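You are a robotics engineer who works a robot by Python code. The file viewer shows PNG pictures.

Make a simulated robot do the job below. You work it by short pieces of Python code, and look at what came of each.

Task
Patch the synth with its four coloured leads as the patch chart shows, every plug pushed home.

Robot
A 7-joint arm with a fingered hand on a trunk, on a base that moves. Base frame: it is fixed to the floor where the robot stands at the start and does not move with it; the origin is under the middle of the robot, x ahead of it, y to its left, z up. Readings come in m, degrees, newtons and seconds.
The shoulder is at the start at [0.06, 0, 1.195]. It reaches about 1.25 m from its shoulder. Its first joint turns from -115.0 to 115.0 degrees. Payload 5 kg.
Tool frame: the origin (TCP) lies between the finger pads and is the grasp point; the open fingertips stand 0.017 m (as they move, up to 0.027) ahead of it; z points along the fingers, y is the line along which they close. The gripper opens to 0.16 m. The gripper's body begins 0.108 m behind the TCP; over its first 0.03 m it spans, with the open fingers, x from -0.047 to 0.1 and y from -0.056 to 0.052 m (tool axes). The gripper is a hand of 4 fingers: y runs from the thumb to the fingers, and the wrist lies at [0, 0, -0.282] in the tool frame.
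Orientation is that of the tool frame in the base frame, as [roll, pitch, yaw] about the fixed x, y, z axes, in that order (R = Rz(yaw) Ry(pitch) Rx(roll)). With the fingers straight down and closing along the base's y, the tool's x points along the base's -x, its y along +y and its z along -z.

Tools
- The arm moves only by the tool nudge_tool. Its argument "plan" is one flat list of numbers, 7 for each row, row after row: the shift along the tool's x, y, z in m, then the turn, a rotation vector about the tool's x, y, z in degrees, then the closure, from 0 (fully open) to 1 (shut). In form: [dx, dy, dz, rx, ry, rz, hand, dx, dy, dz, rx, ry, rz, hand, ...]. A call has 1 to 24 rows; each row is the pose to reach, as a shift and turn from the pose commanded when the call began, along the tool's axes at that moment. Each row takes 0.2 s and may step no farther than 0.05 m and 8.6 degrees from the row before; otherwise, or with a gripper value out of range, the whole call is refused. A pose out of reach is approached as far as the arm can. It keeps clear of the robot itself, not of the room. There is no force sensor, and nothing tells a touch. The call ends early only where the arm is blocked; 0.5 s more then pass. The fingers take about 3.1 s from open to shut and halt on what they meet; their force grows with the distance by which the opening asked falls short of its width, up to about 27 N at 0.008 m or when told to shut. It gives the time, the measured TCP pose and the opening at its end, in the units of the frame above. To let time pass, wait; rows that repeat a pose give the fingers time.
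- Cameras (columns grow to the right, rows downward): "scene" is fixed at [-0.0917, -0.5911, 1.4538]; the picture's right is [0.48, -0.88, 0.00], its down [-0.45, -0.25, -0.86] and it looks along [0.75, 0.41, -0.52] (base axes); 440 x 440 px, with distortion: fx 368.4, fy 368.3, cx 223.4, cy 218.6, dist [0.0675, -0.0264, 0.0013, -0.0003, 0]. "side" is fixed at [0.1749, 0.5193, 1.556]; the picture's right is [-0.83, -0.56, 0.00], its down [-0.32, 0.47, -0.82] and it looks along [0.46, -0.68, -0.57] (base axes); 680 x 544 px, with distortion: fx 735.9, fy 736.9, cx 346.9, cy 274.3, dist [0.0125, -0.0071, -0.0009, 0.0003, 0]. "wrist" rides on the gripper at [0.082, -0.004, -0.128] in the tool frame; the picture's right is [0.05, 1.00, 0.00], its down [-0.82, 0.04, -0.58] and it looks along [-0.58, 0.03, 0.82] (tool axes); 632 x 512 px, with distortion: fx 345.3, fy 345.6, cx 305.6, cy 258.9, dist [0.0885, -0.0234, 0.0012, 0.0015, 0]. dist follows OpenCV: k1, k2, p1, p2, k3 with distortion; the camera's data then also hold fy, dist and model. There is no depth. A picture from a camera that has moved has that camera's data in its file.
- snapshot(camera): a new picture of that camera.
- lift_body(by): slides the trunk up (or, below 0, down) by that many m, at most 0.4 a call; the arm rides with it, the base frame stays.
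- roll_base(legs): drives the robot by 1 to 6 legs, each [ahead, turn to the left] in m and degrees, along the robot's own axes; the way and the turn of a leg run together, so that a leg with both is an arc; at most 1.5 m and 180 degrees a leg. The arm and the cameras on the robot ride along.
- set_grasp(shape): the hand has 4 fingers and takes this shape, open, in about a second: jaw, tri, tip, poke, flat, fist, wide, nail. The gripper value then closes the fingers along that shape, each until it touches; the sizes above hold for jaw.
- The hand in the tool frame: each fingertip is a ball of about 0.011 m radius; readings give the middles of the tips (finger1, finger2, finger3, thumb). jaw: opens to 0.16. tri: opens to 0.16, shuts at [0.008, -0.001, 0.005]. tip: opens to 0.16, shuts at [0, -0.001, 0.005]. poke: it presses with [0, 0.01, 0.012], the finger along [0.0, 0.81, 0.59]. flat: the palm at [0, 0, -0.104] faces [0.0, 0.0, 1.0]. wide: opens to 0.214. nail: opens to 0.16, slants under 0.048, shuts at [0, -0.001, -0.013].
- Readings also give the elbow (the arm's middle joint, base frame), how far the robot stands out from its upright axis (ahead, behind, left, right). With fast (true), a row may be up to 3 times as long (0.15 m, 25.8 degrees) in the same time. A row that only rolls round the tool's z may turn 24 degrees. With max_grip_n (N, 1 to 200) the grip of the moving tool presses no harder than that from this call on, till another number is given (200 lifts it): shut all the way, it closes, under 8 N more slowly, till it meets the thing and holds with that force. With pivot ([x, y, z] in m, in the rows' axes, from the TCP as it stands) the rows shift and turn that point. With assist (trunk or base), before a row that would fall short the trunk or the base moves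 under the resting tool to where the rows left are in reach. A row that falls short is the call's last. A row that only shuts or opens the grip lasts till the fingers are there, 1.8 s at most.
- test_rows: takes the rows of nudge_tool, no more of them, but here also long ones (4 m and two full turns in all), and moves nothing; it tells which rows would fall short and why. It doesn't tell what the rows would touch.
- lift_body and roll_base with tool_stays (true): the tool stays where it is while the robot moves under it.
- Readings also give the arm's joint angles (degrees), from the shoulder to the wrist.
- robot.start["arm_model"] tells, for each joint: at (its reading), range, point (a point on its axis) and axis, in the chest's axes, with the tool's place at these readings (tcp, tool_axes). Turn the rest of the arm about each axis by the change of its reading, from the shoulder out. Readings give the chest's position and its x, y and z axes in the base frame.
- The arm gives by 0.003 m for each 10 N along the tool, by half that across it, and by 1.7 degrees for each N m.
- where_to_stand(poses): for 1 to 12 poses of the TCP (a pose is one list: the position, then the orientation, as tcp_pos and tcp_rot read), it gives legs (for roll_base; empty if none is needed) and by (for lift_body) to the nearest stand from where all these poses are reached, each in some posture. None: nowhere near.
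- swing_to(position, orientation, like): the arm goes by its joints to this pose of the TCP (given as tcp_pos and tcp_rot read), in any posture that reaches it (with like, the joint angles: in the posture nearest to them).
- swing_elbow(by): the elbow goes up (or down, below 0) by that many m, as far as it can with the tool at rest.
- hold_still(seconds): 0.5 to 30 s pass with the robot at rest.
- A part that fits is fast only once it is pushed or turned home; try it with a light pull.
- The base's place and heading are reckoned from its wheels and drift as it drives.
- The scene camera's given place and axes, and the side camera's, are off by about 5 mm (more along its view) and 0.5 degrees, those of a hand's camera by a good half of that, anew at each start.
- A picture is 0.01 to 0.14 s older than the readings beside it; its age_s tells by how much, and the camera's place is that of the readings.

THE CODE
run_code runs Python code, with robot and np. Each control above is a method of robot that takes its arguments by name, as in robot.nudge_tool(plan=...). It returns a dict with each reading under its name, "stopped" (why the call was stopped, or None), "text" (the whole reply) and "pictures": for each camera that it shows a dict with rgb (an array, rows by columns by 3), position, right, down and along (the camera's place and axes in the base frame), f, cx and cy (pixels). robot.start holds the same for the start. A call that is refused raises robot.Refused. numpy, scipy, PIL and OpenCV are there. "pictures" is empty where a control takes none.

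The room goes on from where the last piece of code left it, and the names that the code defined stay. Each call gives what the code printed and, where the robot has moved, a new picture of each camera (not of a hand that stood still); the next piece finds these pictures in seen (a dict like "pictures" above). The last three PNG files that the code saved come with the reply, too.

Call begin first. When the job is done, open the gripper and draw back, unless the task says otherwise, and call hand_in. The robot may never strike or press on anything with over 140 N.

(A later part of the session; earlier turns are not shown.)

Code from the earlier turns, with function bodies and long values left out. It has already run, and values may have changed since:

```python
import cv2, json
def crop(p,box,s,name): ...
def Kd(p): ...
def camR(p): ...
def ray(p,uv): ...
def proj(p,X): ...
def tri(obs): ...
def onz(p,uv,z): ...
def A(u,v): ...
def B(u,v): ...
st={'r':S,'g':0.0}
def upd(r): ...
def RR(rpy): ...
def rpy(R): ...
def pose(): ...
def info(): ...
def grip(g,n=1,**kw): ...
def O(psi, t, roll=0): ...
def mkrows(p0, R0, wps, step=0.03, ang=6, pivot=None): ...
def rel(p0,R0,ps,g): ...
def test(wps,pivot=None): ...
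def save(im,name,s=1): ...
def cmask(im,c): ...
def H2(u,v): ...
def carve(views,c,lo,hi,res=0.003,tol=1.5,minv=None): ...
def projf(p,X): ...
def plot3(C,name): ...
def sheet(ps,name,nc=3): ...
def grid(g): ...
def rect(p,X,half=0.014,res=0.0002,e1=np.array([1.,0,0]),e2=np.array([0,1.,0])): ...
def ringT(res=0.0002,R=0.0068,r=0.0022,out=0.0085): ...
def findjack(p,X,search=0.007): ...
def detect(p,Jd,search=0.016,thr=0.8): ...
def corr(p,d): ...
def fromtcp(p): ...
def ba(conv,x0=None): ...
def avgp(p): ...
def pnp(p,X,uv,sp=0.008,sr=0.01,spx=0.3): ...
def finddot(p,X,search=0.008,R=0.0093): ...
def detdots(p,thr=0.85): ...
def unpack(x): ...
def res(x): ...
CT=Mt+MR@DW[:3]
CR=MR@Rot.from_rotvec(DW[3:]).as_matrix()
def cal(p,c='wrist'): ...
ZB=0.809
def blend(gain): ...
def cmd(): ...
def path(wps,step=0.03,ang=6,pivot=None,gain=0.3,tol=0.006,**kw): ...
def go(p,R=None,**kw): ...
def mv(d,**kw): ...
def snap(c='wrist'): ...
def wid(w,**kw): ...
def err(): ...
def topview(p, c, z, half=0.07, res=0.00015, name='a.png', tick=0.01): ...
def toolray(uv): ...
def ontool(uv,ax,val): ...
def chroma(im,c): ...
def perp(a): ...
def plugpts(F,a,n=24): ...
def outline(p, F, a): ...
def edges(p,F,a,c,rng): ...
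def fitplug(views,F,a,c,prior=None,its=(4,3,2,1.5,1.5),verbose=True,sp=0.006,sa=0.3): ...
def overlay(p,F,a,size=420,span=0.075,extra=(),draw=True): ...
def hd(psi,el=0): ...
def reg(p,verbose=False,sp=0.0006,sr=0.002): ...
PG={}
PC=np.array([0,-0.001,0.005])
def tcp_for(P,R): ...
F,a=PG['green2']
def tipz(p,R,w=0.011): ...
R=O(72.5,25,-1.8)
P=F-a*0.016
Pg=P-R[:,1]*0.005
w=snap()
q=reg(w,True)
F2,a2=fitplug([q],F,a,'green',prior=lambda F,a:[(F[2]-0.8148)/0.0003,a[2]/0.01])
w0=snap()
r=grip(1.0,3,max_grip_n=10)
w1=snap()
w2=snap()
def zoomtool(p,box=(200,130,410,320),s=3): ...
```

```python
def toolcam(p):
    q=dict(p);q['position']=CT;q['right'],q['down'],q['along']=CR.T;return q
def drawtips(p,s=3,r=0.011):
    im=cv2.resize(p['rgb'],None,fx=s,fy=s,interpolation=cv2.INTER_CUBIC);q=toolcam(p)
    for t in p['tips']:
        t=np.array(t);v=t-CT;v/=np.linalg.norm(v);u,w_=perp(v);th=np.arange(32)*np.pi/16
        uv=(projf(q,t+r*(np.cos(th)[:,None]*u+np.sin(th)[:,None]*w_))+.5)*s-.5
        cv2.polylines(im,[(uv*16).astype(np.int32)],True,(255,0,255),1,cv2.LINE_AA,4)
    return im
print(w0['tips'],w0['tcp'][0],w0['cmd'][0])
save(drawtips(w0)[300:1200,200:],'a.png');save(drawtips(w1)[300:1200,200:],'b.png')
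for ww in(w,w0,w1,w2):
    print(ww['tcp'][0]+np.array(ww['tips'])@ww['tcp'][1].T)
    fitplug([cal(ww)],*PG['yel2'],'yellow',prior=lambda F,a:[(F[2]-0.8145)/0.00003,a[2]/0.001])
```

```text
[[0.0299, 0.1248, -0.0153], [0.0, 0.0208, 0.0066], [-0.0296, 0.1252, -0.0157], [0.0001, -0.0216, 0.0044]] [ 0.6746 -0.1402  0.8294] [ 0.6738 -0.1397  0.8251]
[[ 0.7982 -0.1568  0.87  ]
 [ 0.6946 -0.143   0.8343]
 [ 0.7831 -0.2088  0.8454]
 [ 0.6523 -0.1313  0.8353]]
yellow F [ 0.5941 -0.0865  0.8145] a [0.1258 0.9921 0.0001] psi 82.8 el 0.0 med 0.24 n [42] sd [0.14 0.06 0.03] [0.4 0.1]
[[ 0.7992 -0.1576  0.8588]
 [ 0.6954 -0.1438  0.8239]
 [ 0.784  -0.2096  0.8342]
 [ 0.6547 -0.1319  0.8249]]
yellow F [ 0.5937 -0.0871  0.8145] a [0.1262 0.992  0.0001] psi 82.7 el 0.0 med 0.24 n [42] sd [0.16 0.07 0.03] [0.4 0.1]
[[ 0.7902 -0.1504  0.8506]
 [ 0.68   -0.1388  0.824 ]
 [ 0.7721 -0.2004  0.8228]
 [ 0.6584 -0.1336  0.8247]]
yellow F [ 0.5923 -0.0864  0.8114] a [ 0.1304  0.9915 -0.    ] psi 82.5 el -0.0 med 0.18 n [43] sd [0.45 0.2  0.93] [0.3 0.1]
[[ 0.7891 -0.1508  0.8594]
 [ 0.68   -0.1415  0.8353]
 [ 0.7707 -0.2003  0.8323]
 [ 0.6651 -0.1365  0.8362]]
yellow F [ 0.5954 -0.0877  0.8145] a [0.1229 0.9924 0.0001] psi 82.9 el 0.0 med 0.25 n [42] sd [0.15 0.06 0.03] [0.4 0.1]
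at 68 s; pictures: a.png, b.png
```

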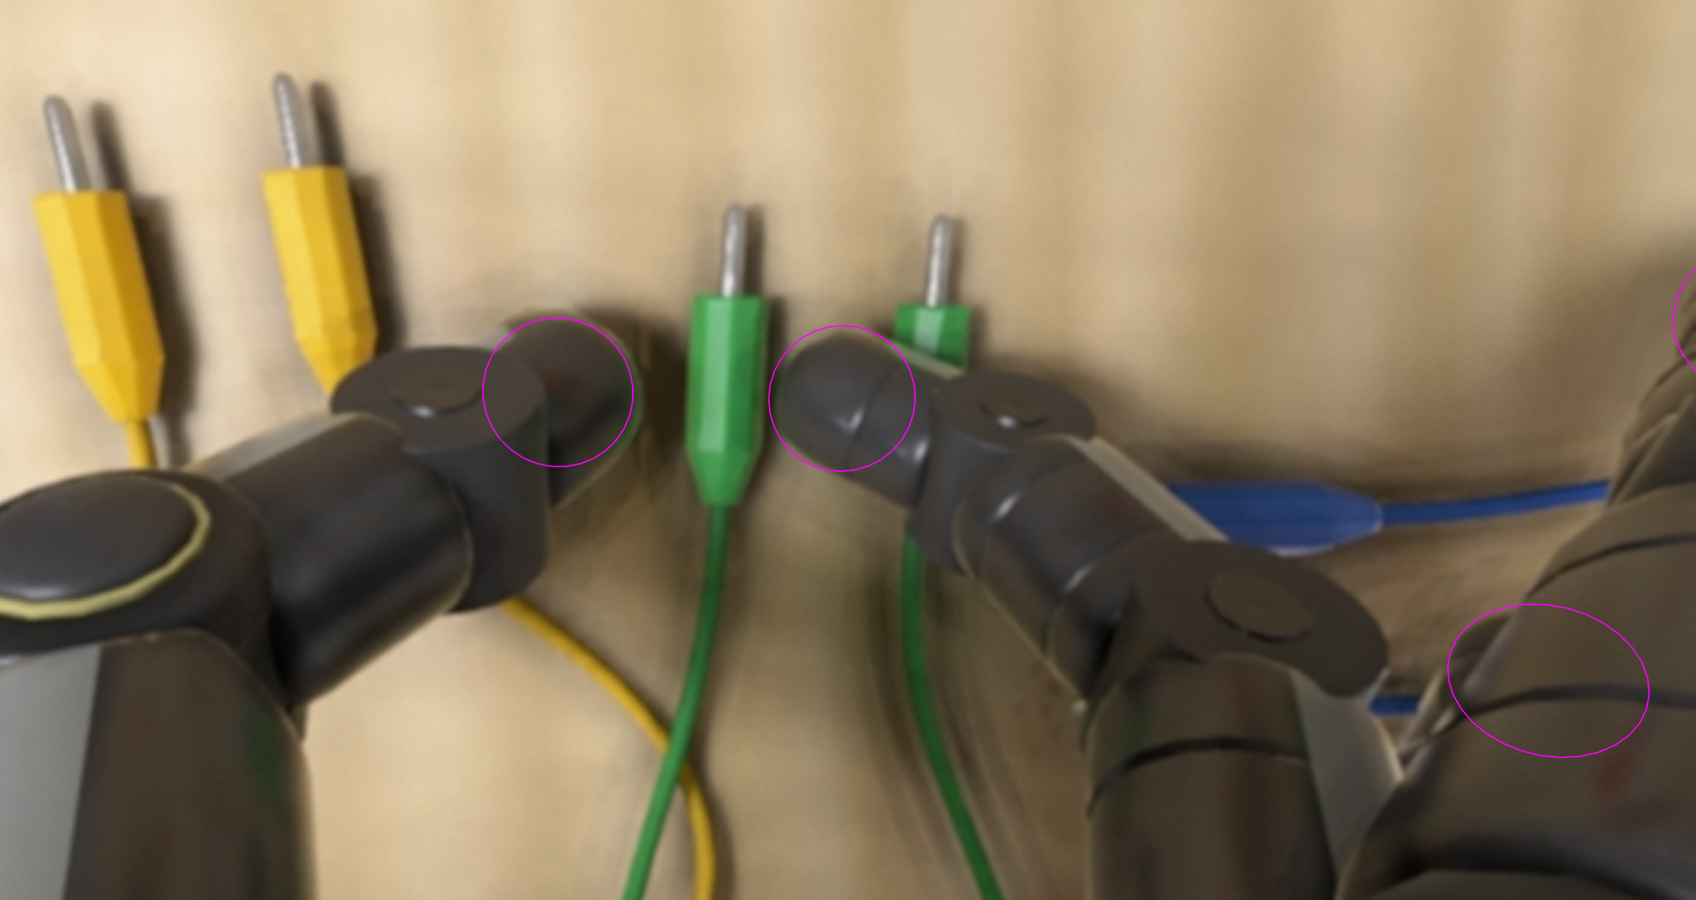

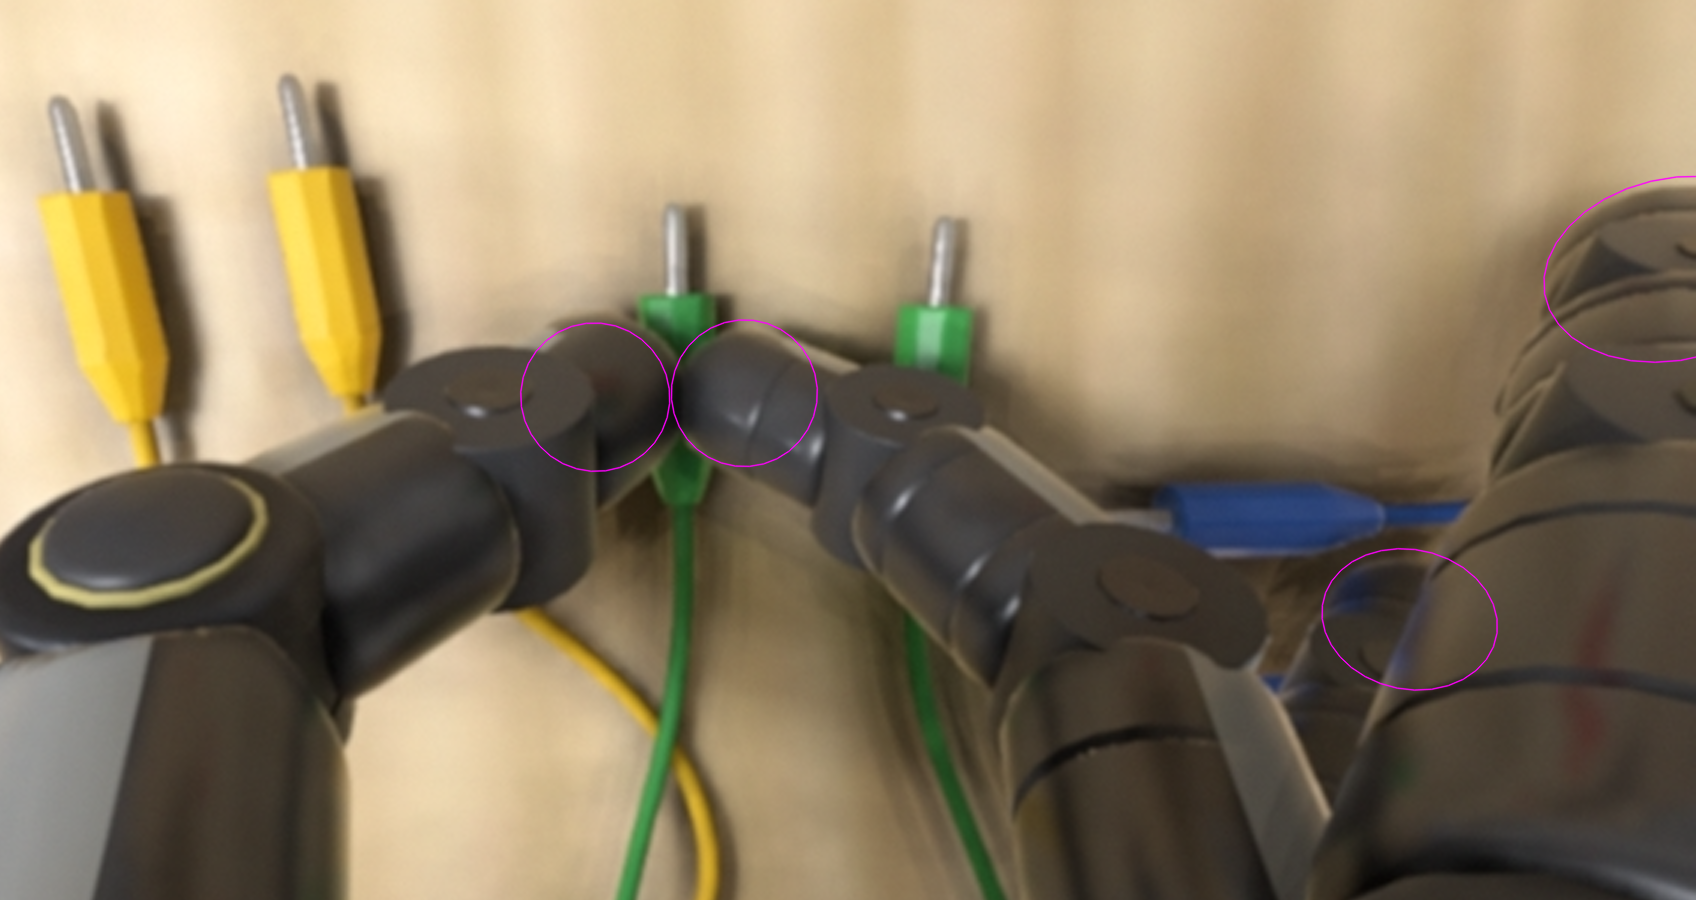

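```python
wid(0.02)
mv([0,0,0.12])
wps=[((0.58,0.0,1.1),O(100,30)),((0.36,0.25,1.33),O(124,35))]
test(wps)
path(wps);info()
ims=[]
def prof(p):
    q=cal(p,'side');tp,tR=p['tcp']
    im,a=rect(q,tp+tR@np.array([0,0,-0.01]),0.06,0.0002,tR[:,2],tR[:,1]);return im
p=snap('side');ims.append(prof(p));print(p['tips'])
upd(robot.set_grasp(shape='nail'));wid(0.04);wid(0.02);grip(st['g'],3)
p=snap('side');ims.append(prof(p));print(p['tips']);wn=snap()
sheet(ims,'a.png',2);save(zoomtool(wn,(160,150,450,340),4),'b.png')
```

```text
every row is in reach
fingertips at the last pose, as now bent (base frame): [[0.455, 0.333, 1.361], [0.376, 0.265, 1.326], [0.483, 0.293, 1.326], [0.34, 0.239, 1.328]]
t 75.2 pos [0.3602, 0.2498, 1.3301] rot [179.7, -35.0, 124.0] w 0.0197 q [11.8, -10.2, 24.8, 121.4, 36.7, 84.0, -31.1] elbow [0.0133, 0.0235, 1.6929] chest z 1.195
[[0.0296, 0.1259, -0.0149], [0.0005, 0.0204, 0.006], [-0.0297, 0.1258, -0.0152], [0.0002, -0.0229, 0.0046]]
[[0.0299, 0.1243, -0.0151], [-0.0006, 0.0212, -0.0121], [-0.0293, 0.1236, -0.013], [-0.0002, -0.0234, -0.0138]]
at 82 s; pictures: scene, wrist, side, a.png, b.png
```

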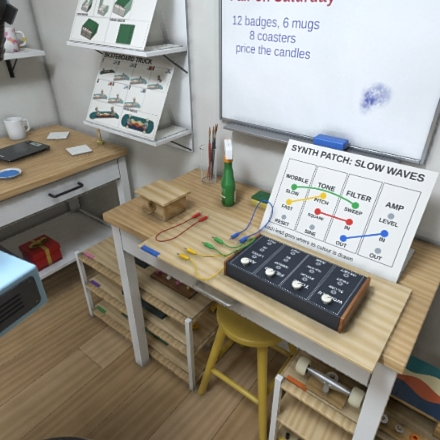

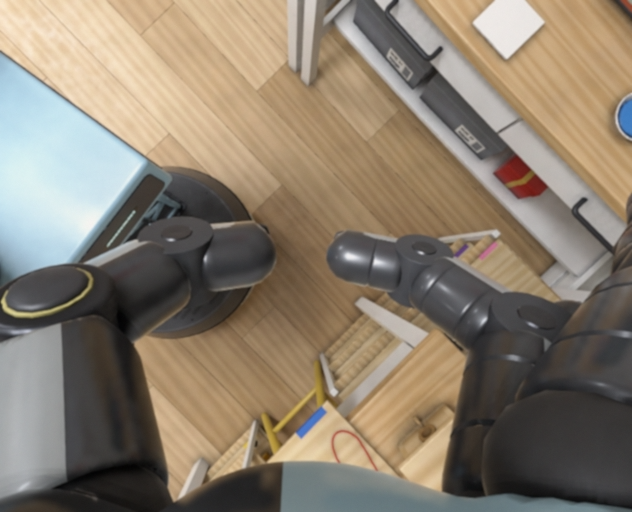

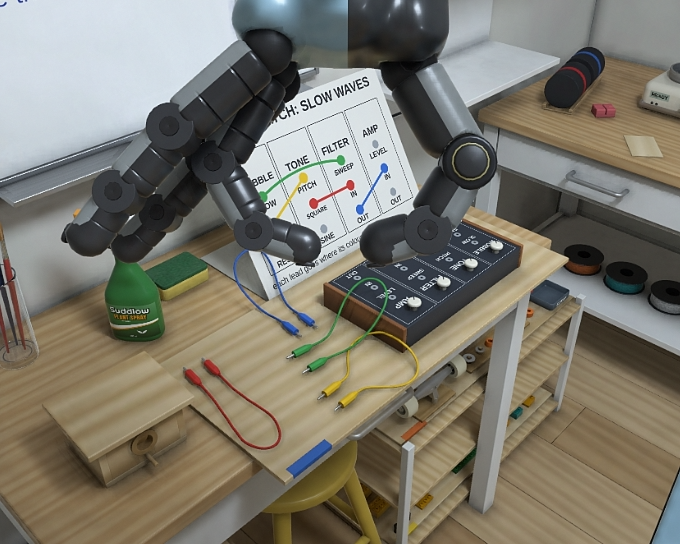

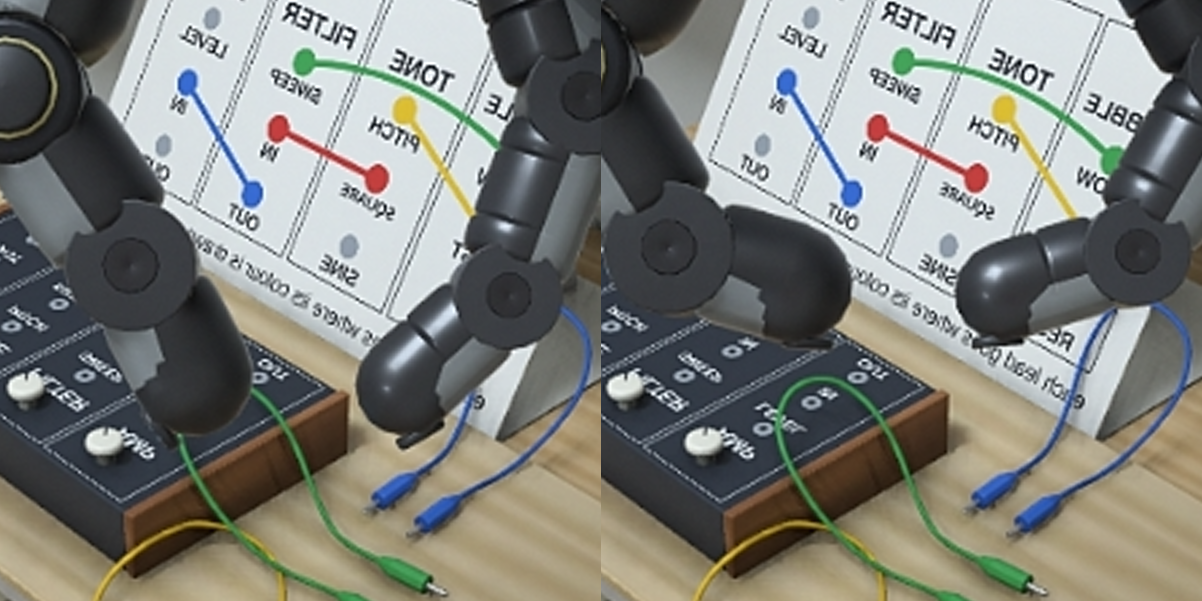

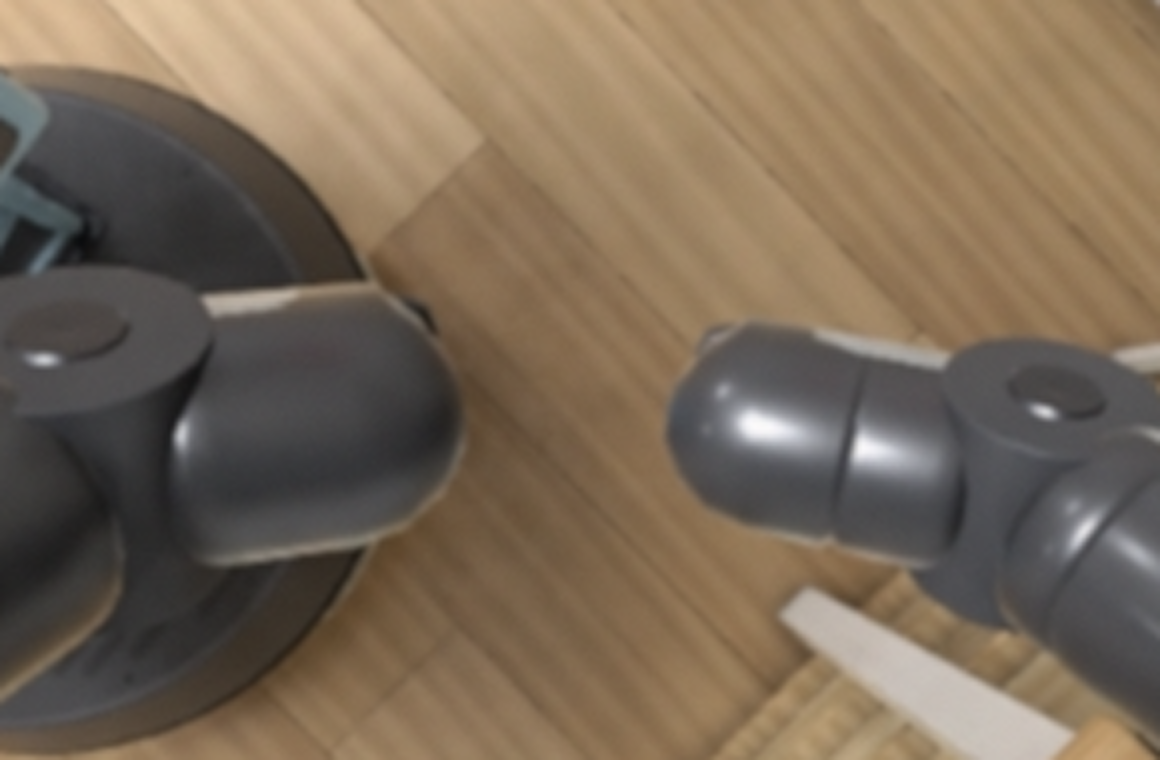

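```python
upd(robot.set_grasp(shape='tip'));st['g']=0.0;wid(0.05);wid(0.024)
path([((0.58,0.0,1.1),O(100,20)),((0.672,-0.135,0.93),O(76,0))]);go((0.672,-0.135,0.875),O(76,0));info();print(err())
w=snap();sd_=snap('side');q=reg(w,True)
flat=lambda F,a:[(F[2]-0.8147)/0.0001,a[2]/0.005]
F,a=PG['green2']
PG['green2']=fitplug([q,cal(sd_,'side')],F+[-0.006,0.002,0],hd(78),'green',prior=flat,its=(8,5,3,2,1.5))
PG['green1']=fitplug([q,cal(sd_,'side')],*PG['green1'],'green',prior=flat)
sheet([overlay(q,*PG['green2'],600,0.14),overlay(q,*PG['green1'],600,0.14)],'a.png',2)
```

```text
t 93.1 pos [0.6706, -0.134, 0.8745] rot [179.7, 0.0, 76.1] w 0.0235 q [9.1, 41.9, -4.2, 109.3, 5.8, 28.8, -3.4] elbow [0.4215, -0.0629, 1.5377] chest z 1.197
(array([-0.98,  0.7 , -0.35]), array([-0.0506, -0.2038,  0.07  ]))
reg 5 [ 0.0215 -0.4798 -0.0079 -0.7237 -0.5976 -0.8672] 0.07
green F [ 0.6751 -0.1218  0.8152] a [0.2329 0.9725 0.0016] psi 76.5 el 0.1 med 0.15 n [40, 41] sd [0.1  0.17 0.22] [0.4 0.3]
green F [ 0.7132 -0.134   0.8151] a [ 0.2973  0.9548 -0.0001] psi 72.7 el -0.0 med 0.28 n [31, 38] sd [0.15 0.21 0.33] [0.6 0.3]
at 93 s; pictures: scene, wrist, side, a.png
```

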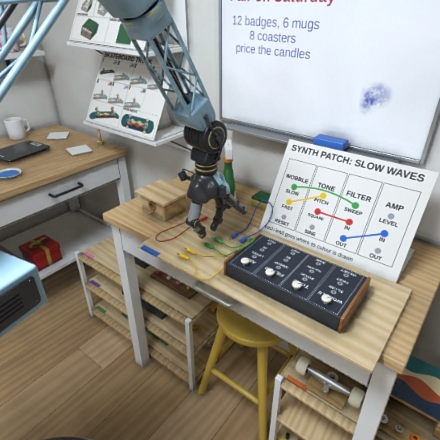

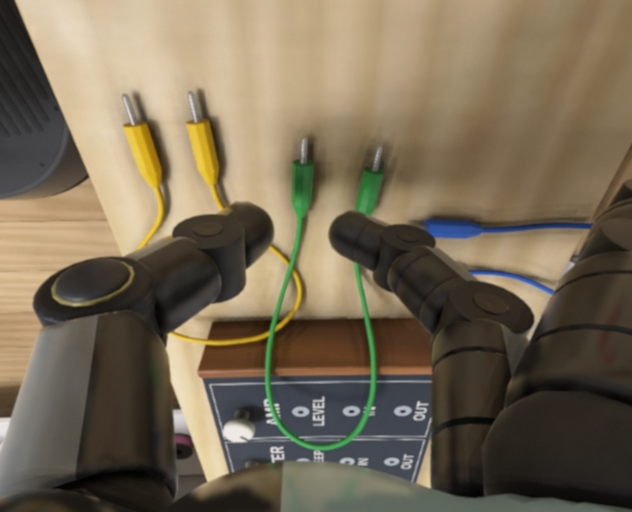

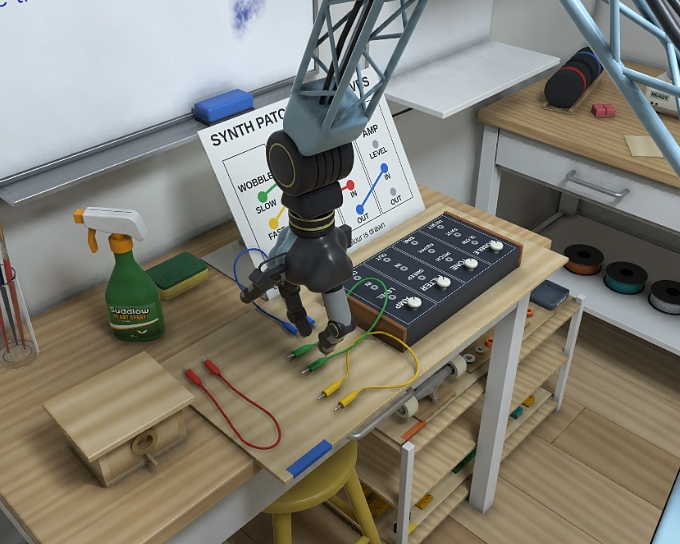

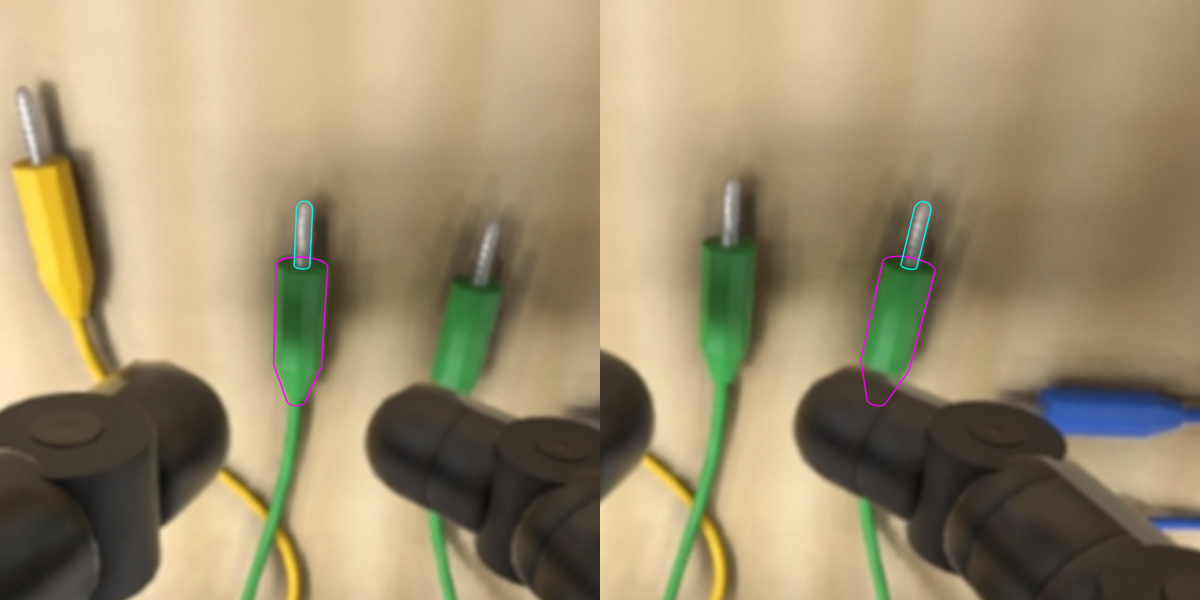

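```python
F,a=PG['green2'];R=O(76.5,0);P=F-a*0.012
wid(0.02)
T=tcp_for(P,R);T[2]=0.845;go(T,R,step=0.01,gain=0.3);print(err())
for z in np.arange(0.833,0.8255,-0.001):
    T[2]=z;go(T,R,step=0.006,gain=0);print(round(z,4),st['r']['tcp_pos'][2],err()[0],st['r']['fingertips'][1],st['r']['fingertips'][3])
w0=snap();save(zoomtool(w0),'a.png')
```

```text
(array([ 0.2958, -0.1095,  0.21  ]), array([-0.0163, -0.0681,  0.07  ]))
0.833 0.8324 [ 0.6225  0.4435 -0.6   ] [0.0004, 0.02, 0.0057] [-0.0006, -0.0227, 0.0039]
0.832 0.8316 [ 1.9225  0.7435 -0.4   ] [0.0004, 0.02, 0.0057] [-0.0006, -0.0227, 0.0039]
0.831 0.8305 [ 0.2225  0.6435 -0.5   ] [0.0004, 0.02, 0.0057] [-0.0006, -0.0227, 0.0039]
0.83 0.8308 [0.2225 0.6435 0.8   ] [0.0004, 0.02, 0.0057] [-0.0006, -0.0227, 0.0039]
0.829 0.8284 [ 0.4225  0.1435 -0.6   ] [0.0004, 0.02, 0.0057] [-0.0006, -0.0227, 0.0039]
0.828 0.8277 [ 1.5225 -0.4565 -0.3   ] [0.0004, 0.02, 0.0057] [-0.0006, -0.0227, 0.0039]
0.827 0.8275 [ 1.6225 -0.4565  0.5   ] [0.0004, 0.02, 0.0057] [-0.0006, -0.0227, 0.0039]
0.826 0.8277 [ 1.3225 -0.4565  1.7   ] [0.0004, 0.02, 0.0057] [0.0001, -0.0227, 0.0038]
at 100 s; pictures: scene, wrist, side, a.png
```

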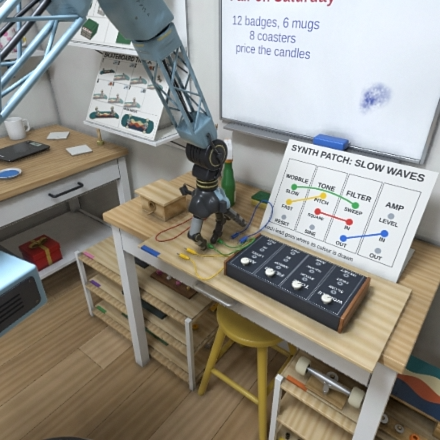

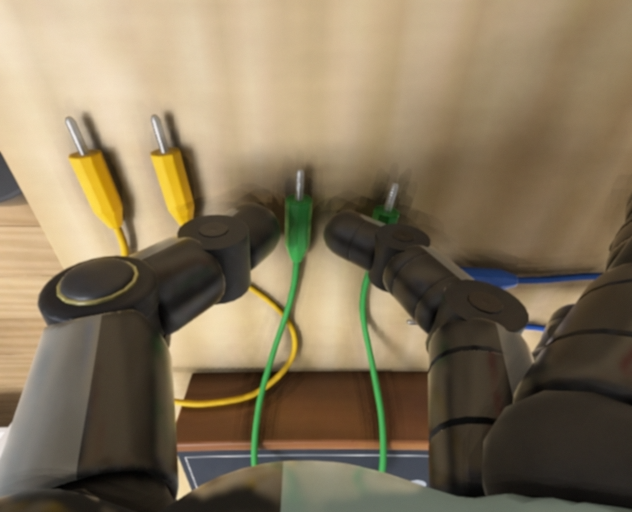

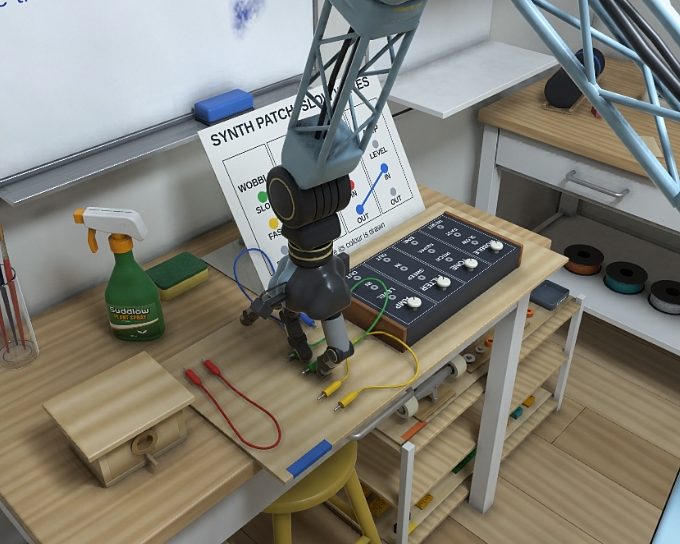

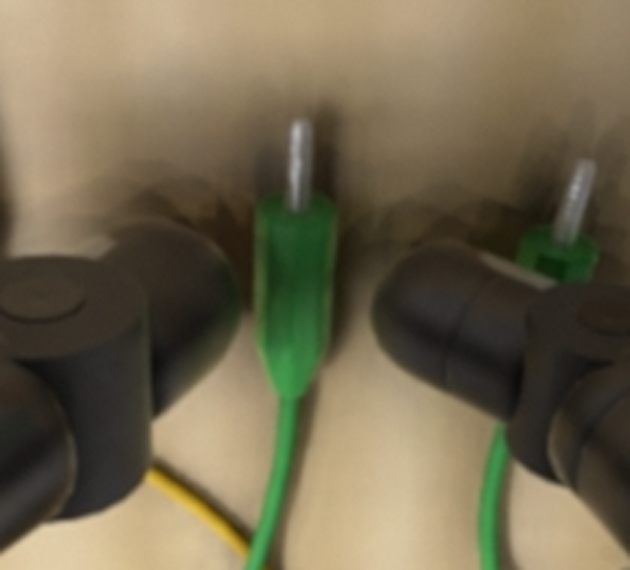

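```python
T[2]=0.8276;go(T,R,step=0.006,gain=0)
r=grip(1.0,3,max_grip_n=3);print(r['gripper_width'],r['fingertips'],err());w1=snap()
r=grip(1.0,3);print(r['gripper_width'],r['fingertips'],err())
mv([0,0,0.008],step=0.003,gain=0);print(st['r']['gripper_width'],st['r']['fingertips'],err());w2=snap()
sheet([zoomtool(x) for x in(w0,w1,w2)],'a.png')
```

```text
0.003 [[0.0302, 0.1123, -0.0053], [0.0004, 0.0136, 0.0058], [-0.0297, 0.1136, -0.0059], [0.0004, -0.0139, 0.0042]] (array([0.6225, 0.1435, 0.6   ]), array([0. , 0. , 0.1]))
0.003 [[0.0299, 0.1099, -0.0042], [0.0004, 0.0136, 0.0058], [-0.0295, 0.1111, -0.0039], [0.0004, -0.0139, 0.0042]] (array([0.6225, 0.1435, 0.6   ]), array([0. , 0. , 0.1]))
0.001 [[0.0303, 0.1108, -0.0041], [-0.0001, 0.009, 0.0051], [-0.0298, 0.1099, -0.004], [0.0008, -0.0121, 0.0042]] (array([ 0.8225, -0.3565,  0.2   ]), array([-0.1205, -0.074 ,  0.1001]))
at 104 s; pictures: scene, wrist, side, a.png
```

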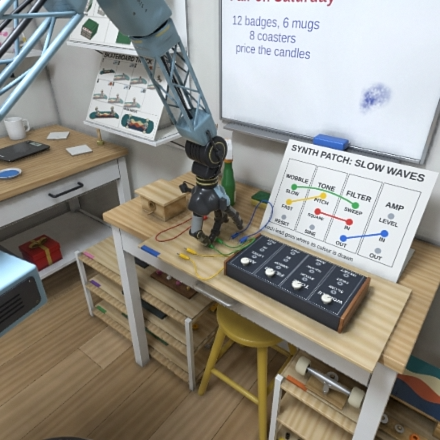

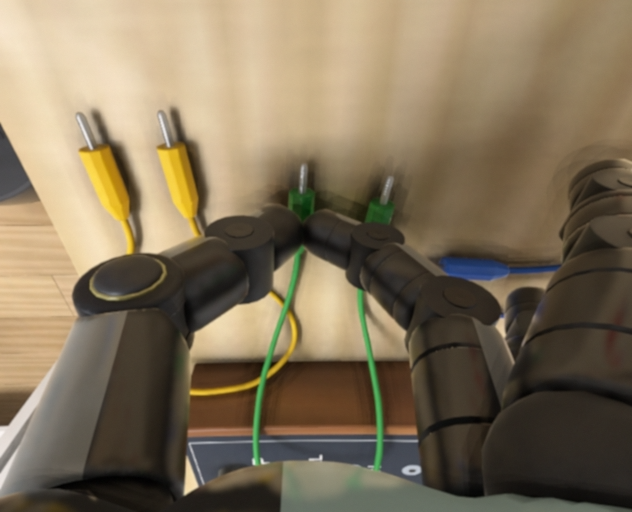

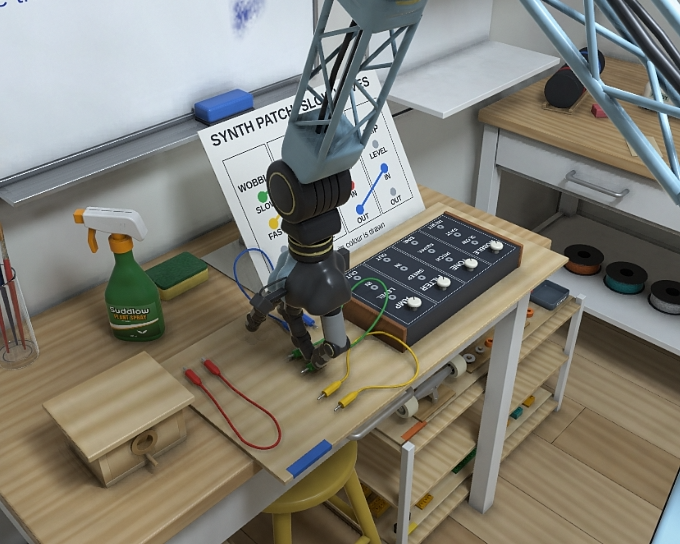

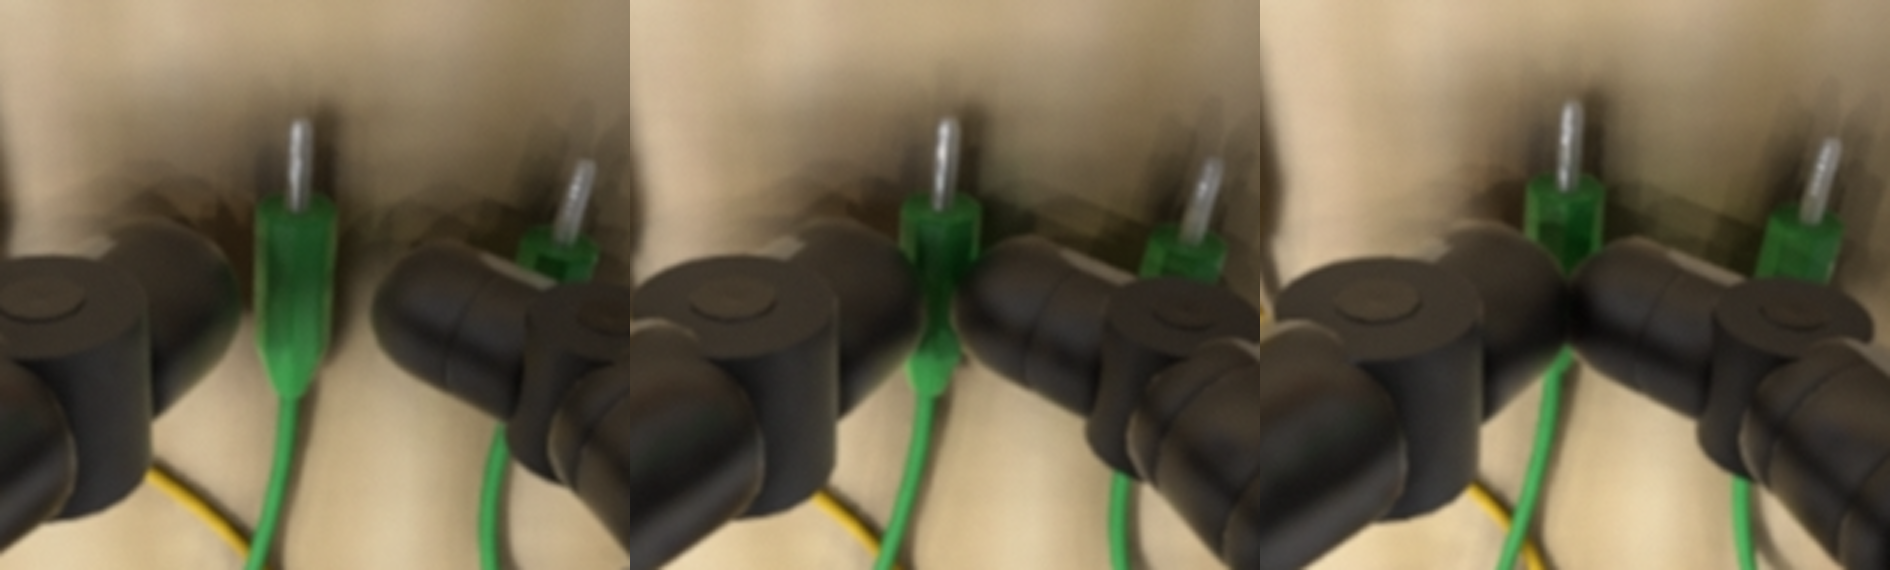

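```python
wid(0.018)
T[2]=0.8283;go(T,R,step=0.004,gain=0)
r=grip(1.0,3,max_grip_n=3);print(r['gripper_width'],r['fingertips'],err());w1=snap()
mv(hd(80)*0.02,step=0.004,gain=0);print(st['r']['gripper_width'],st['r']['fingertips'],err());w2=snap()
sheet([zoomtool(x) for x in(w1,w2)],'a.png',2)
```

```text
0.0003 [[0.0296, 0.1165, -0.0077], [0.0003, 0.0123, 0.0069], [-0.0306, 0.1116, -0.0051], [0.0002, -0.0143, 0.0051]] (array([ 0.9225, -1.4565,  1.6   ]), array([-0.1205, -0.074 ,  0.1001]))
0.0003 [[0.0304, 0.1105, -0.0052], [0.0003, 0.0123, 0.0069], [-0.0297, 0.1099, -0.0038], [0.0002, -0.0143, 0.0051]] (array([-0.2504,  0.5473, -0.1   ]), array([-0.1205, -0.074 ,  0.1001]))
at 110 s; pictures: scene, wrist, side, a.png
```

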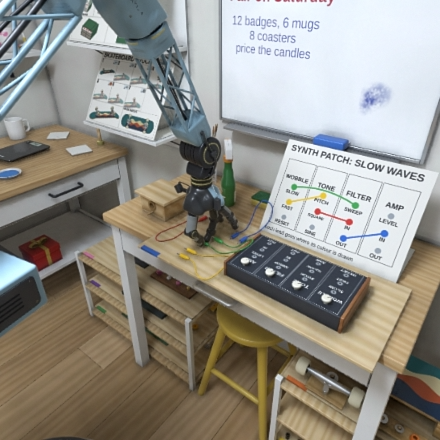

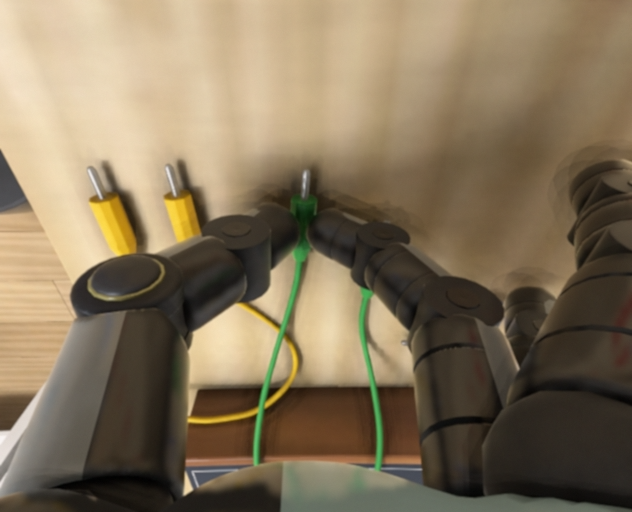

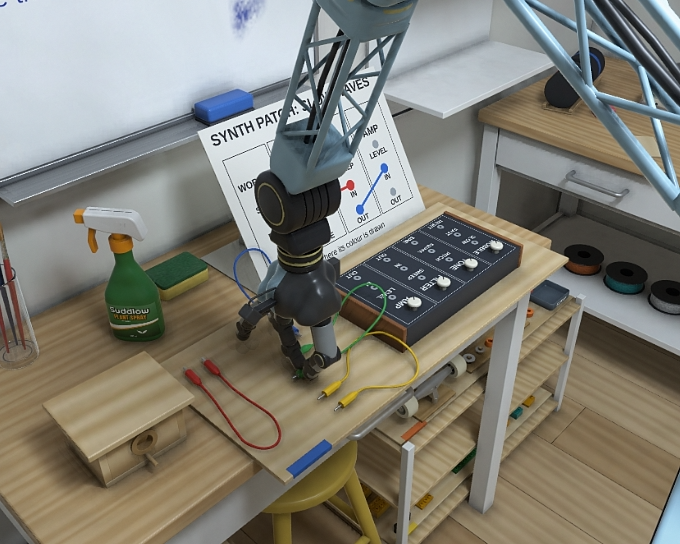

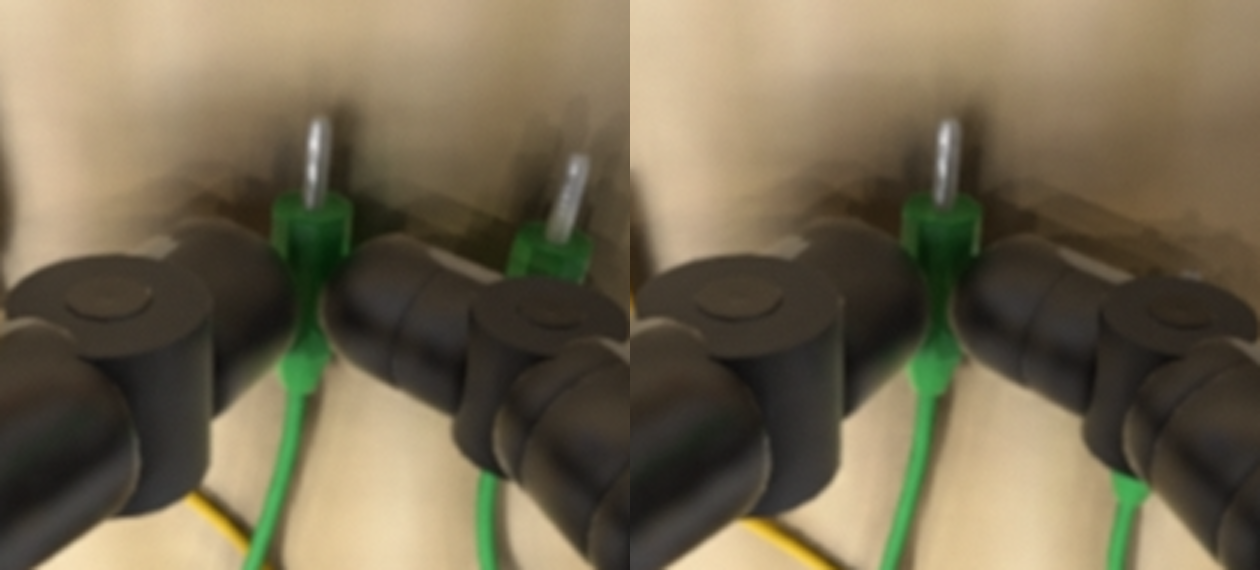

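```python
mv(hd(84)*0.045,step=0.005,gain=0);w2=snap();s2=snap('side')
wid(0.02);mv([0,0,0.06],step=0.01);w3=snap();s3=snap('side')
sheet([w2,w3],'a.png',2)
def sidezoom(p,box=(170,200,550,480),s=3):
    x0,y0,x1,y1=box;return cv2.resize(np.ascontiguousarray(p['rgb'][y0:y1,x0:x1]),None,fx=s,fy=s,interpolation=cv2.INTER_CUBIC)
save(sidezoom(s3),'b.png')
```

```text
at 116 s; pictures: scene, wrist, side, a.png, b.png
```

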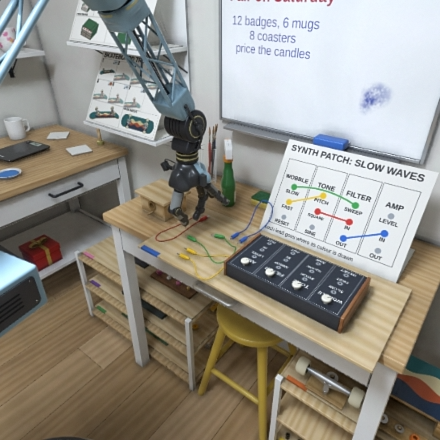

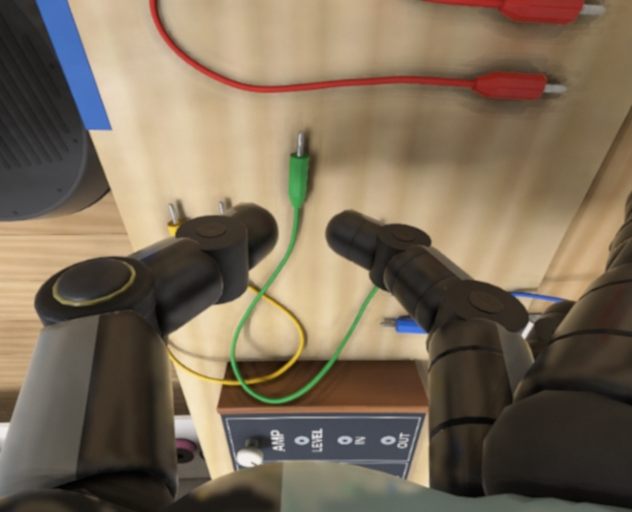

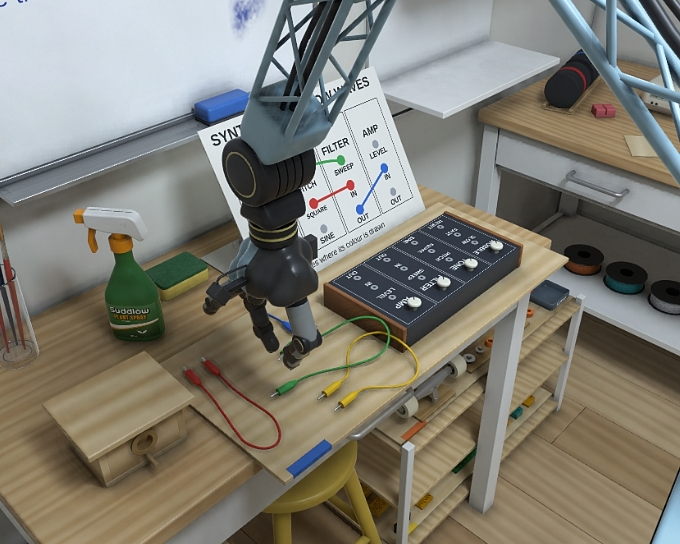

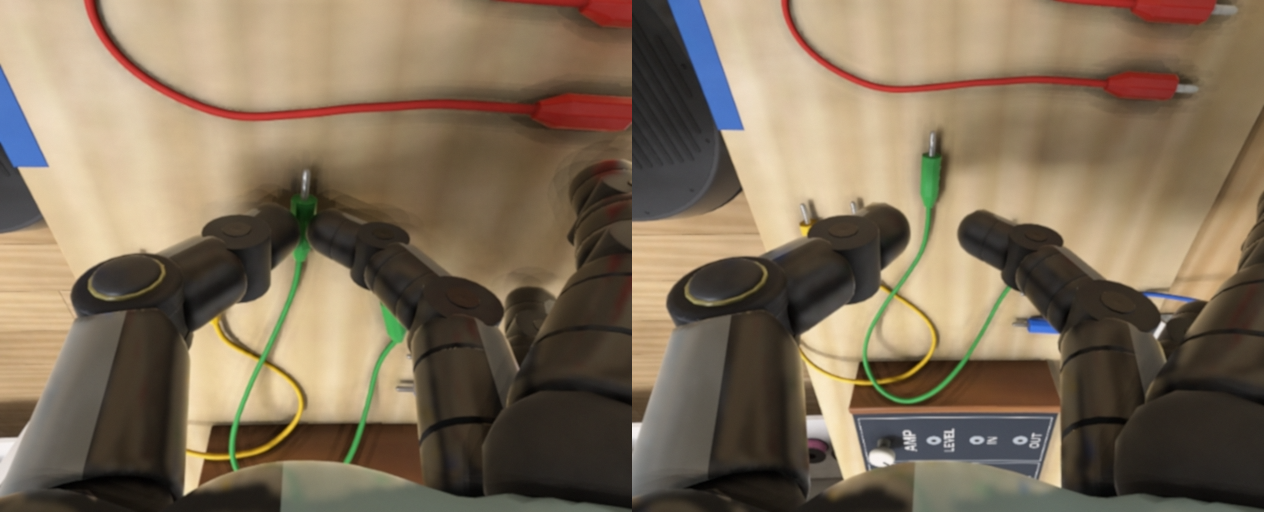

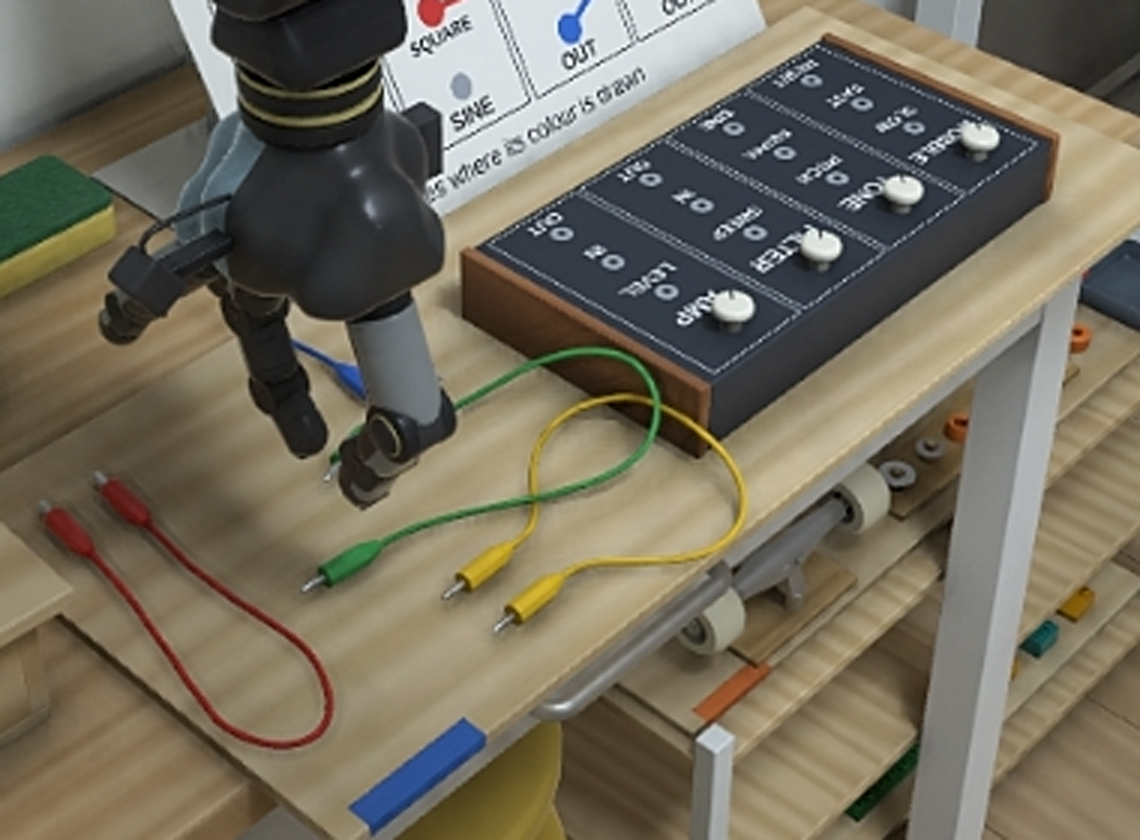

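```python
mv([0,0,0.04])
for g in(0.92,0.96,0.985,1.0):
    r=grip(g,4);print(g,r['gripper_width'],r['fingertips'])
r=upd(robot.hold_still(seconds=2));print(r['fingertips'])
r=grip(0.96,4);print(r['gripper_width'],r['fingertips'])
r=wid(0.02);r=grip(st['g'],4);print(r['gripper_width'],r['fingertips'])
path([((0.755,-0.17,0.93),O(166,0,-2.5)),((0.755,-0.175,0.89),O(166,0,-2.5))]);info()
w=snap();s=snap('side');q=reg(w,True)
for k in('blue1','blue2'): PG[k]=fitplug([q,cal(s,'side')],*PG[k],'blue',prior=flat)
save(w,'a.png',2)
```

```text
0.92 0.0134 [[0.0297, 0.1216, -0.0115], [-0.0005, 0.0171, 0.0061], [-0.0287, 0.1234, -0.0137], [-0.0004, -0.0191, 0.004]]
0.96 0.0076 [[0.0303, 0.1246, -0.015], [0.0002, 0.0132, 0.0055], [-0.0296, 0.1214, -0.0122], [-0.0003, -0.0164, 0.0043]]
0.985 0.0001 [[0.0302, 0.1098, -0.0046], [0.0002, 0.0084, 0.007], [-0.0303, 0.1155, -0.008], [-0.0004, -0.0117, 0.0044]]
1.0 0.0001 [[0.0297, 0.1117, -0.0047], [0.0002, 0.0084, 0.007], [-0.031, 0.1105, -0.0041], [-0.0004, -0.0117, 0.0044]]
[[0.0297, 0.1117, -0.0047], [0.0002, 0.0084, 0.007], [-0.031, 0.1105, -0.0041], [-0.0004, -0.0117, 0.0044]]
0.0062 [[0.0295, 0.1242, -0.0148], [-0.0003, 0.0146, 0.0062], [-0.0302, 0.1242, -0.0156], [0.0004, -0.0163, 0.0039]]
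0.0197 [[0.0295, 0.1242, -0.0148], [-0.0001, 0.0214, 0.0067], [-0.0302, 0.1242, -0.0156], [0.0001, -0.0237, 0.0033]]
t 136.3 pos [0.7552, -0.1751, 0.8899] rot [177.3, -0.3, 166.0] w 0.0197 q [28.2, 48.9, 18.5, 93.8, -17.4, 40.5, -78.3] elbow [0.4235, -0.1789, 1.492] chest z 1.1952
blue F [ 0.7431 -0.177   0.8155] a [-0.9686  0.2485  0.0008] psi 165.6 el 0.0 med 0.33 n [42, 42] sd [0.14 0.23 0.33] [0.5 0.3]
blue F [ 0.7349 -0.2088  0.816 ] a [-0.9718  0.2358  0.0012] psi 166.4 el 0.1 med 0.27 n [40, 42] sd [0.14 0.2  0.36] [0.5 0.3]
at 136 s; pictures: scene, wrist, side, a.png
```

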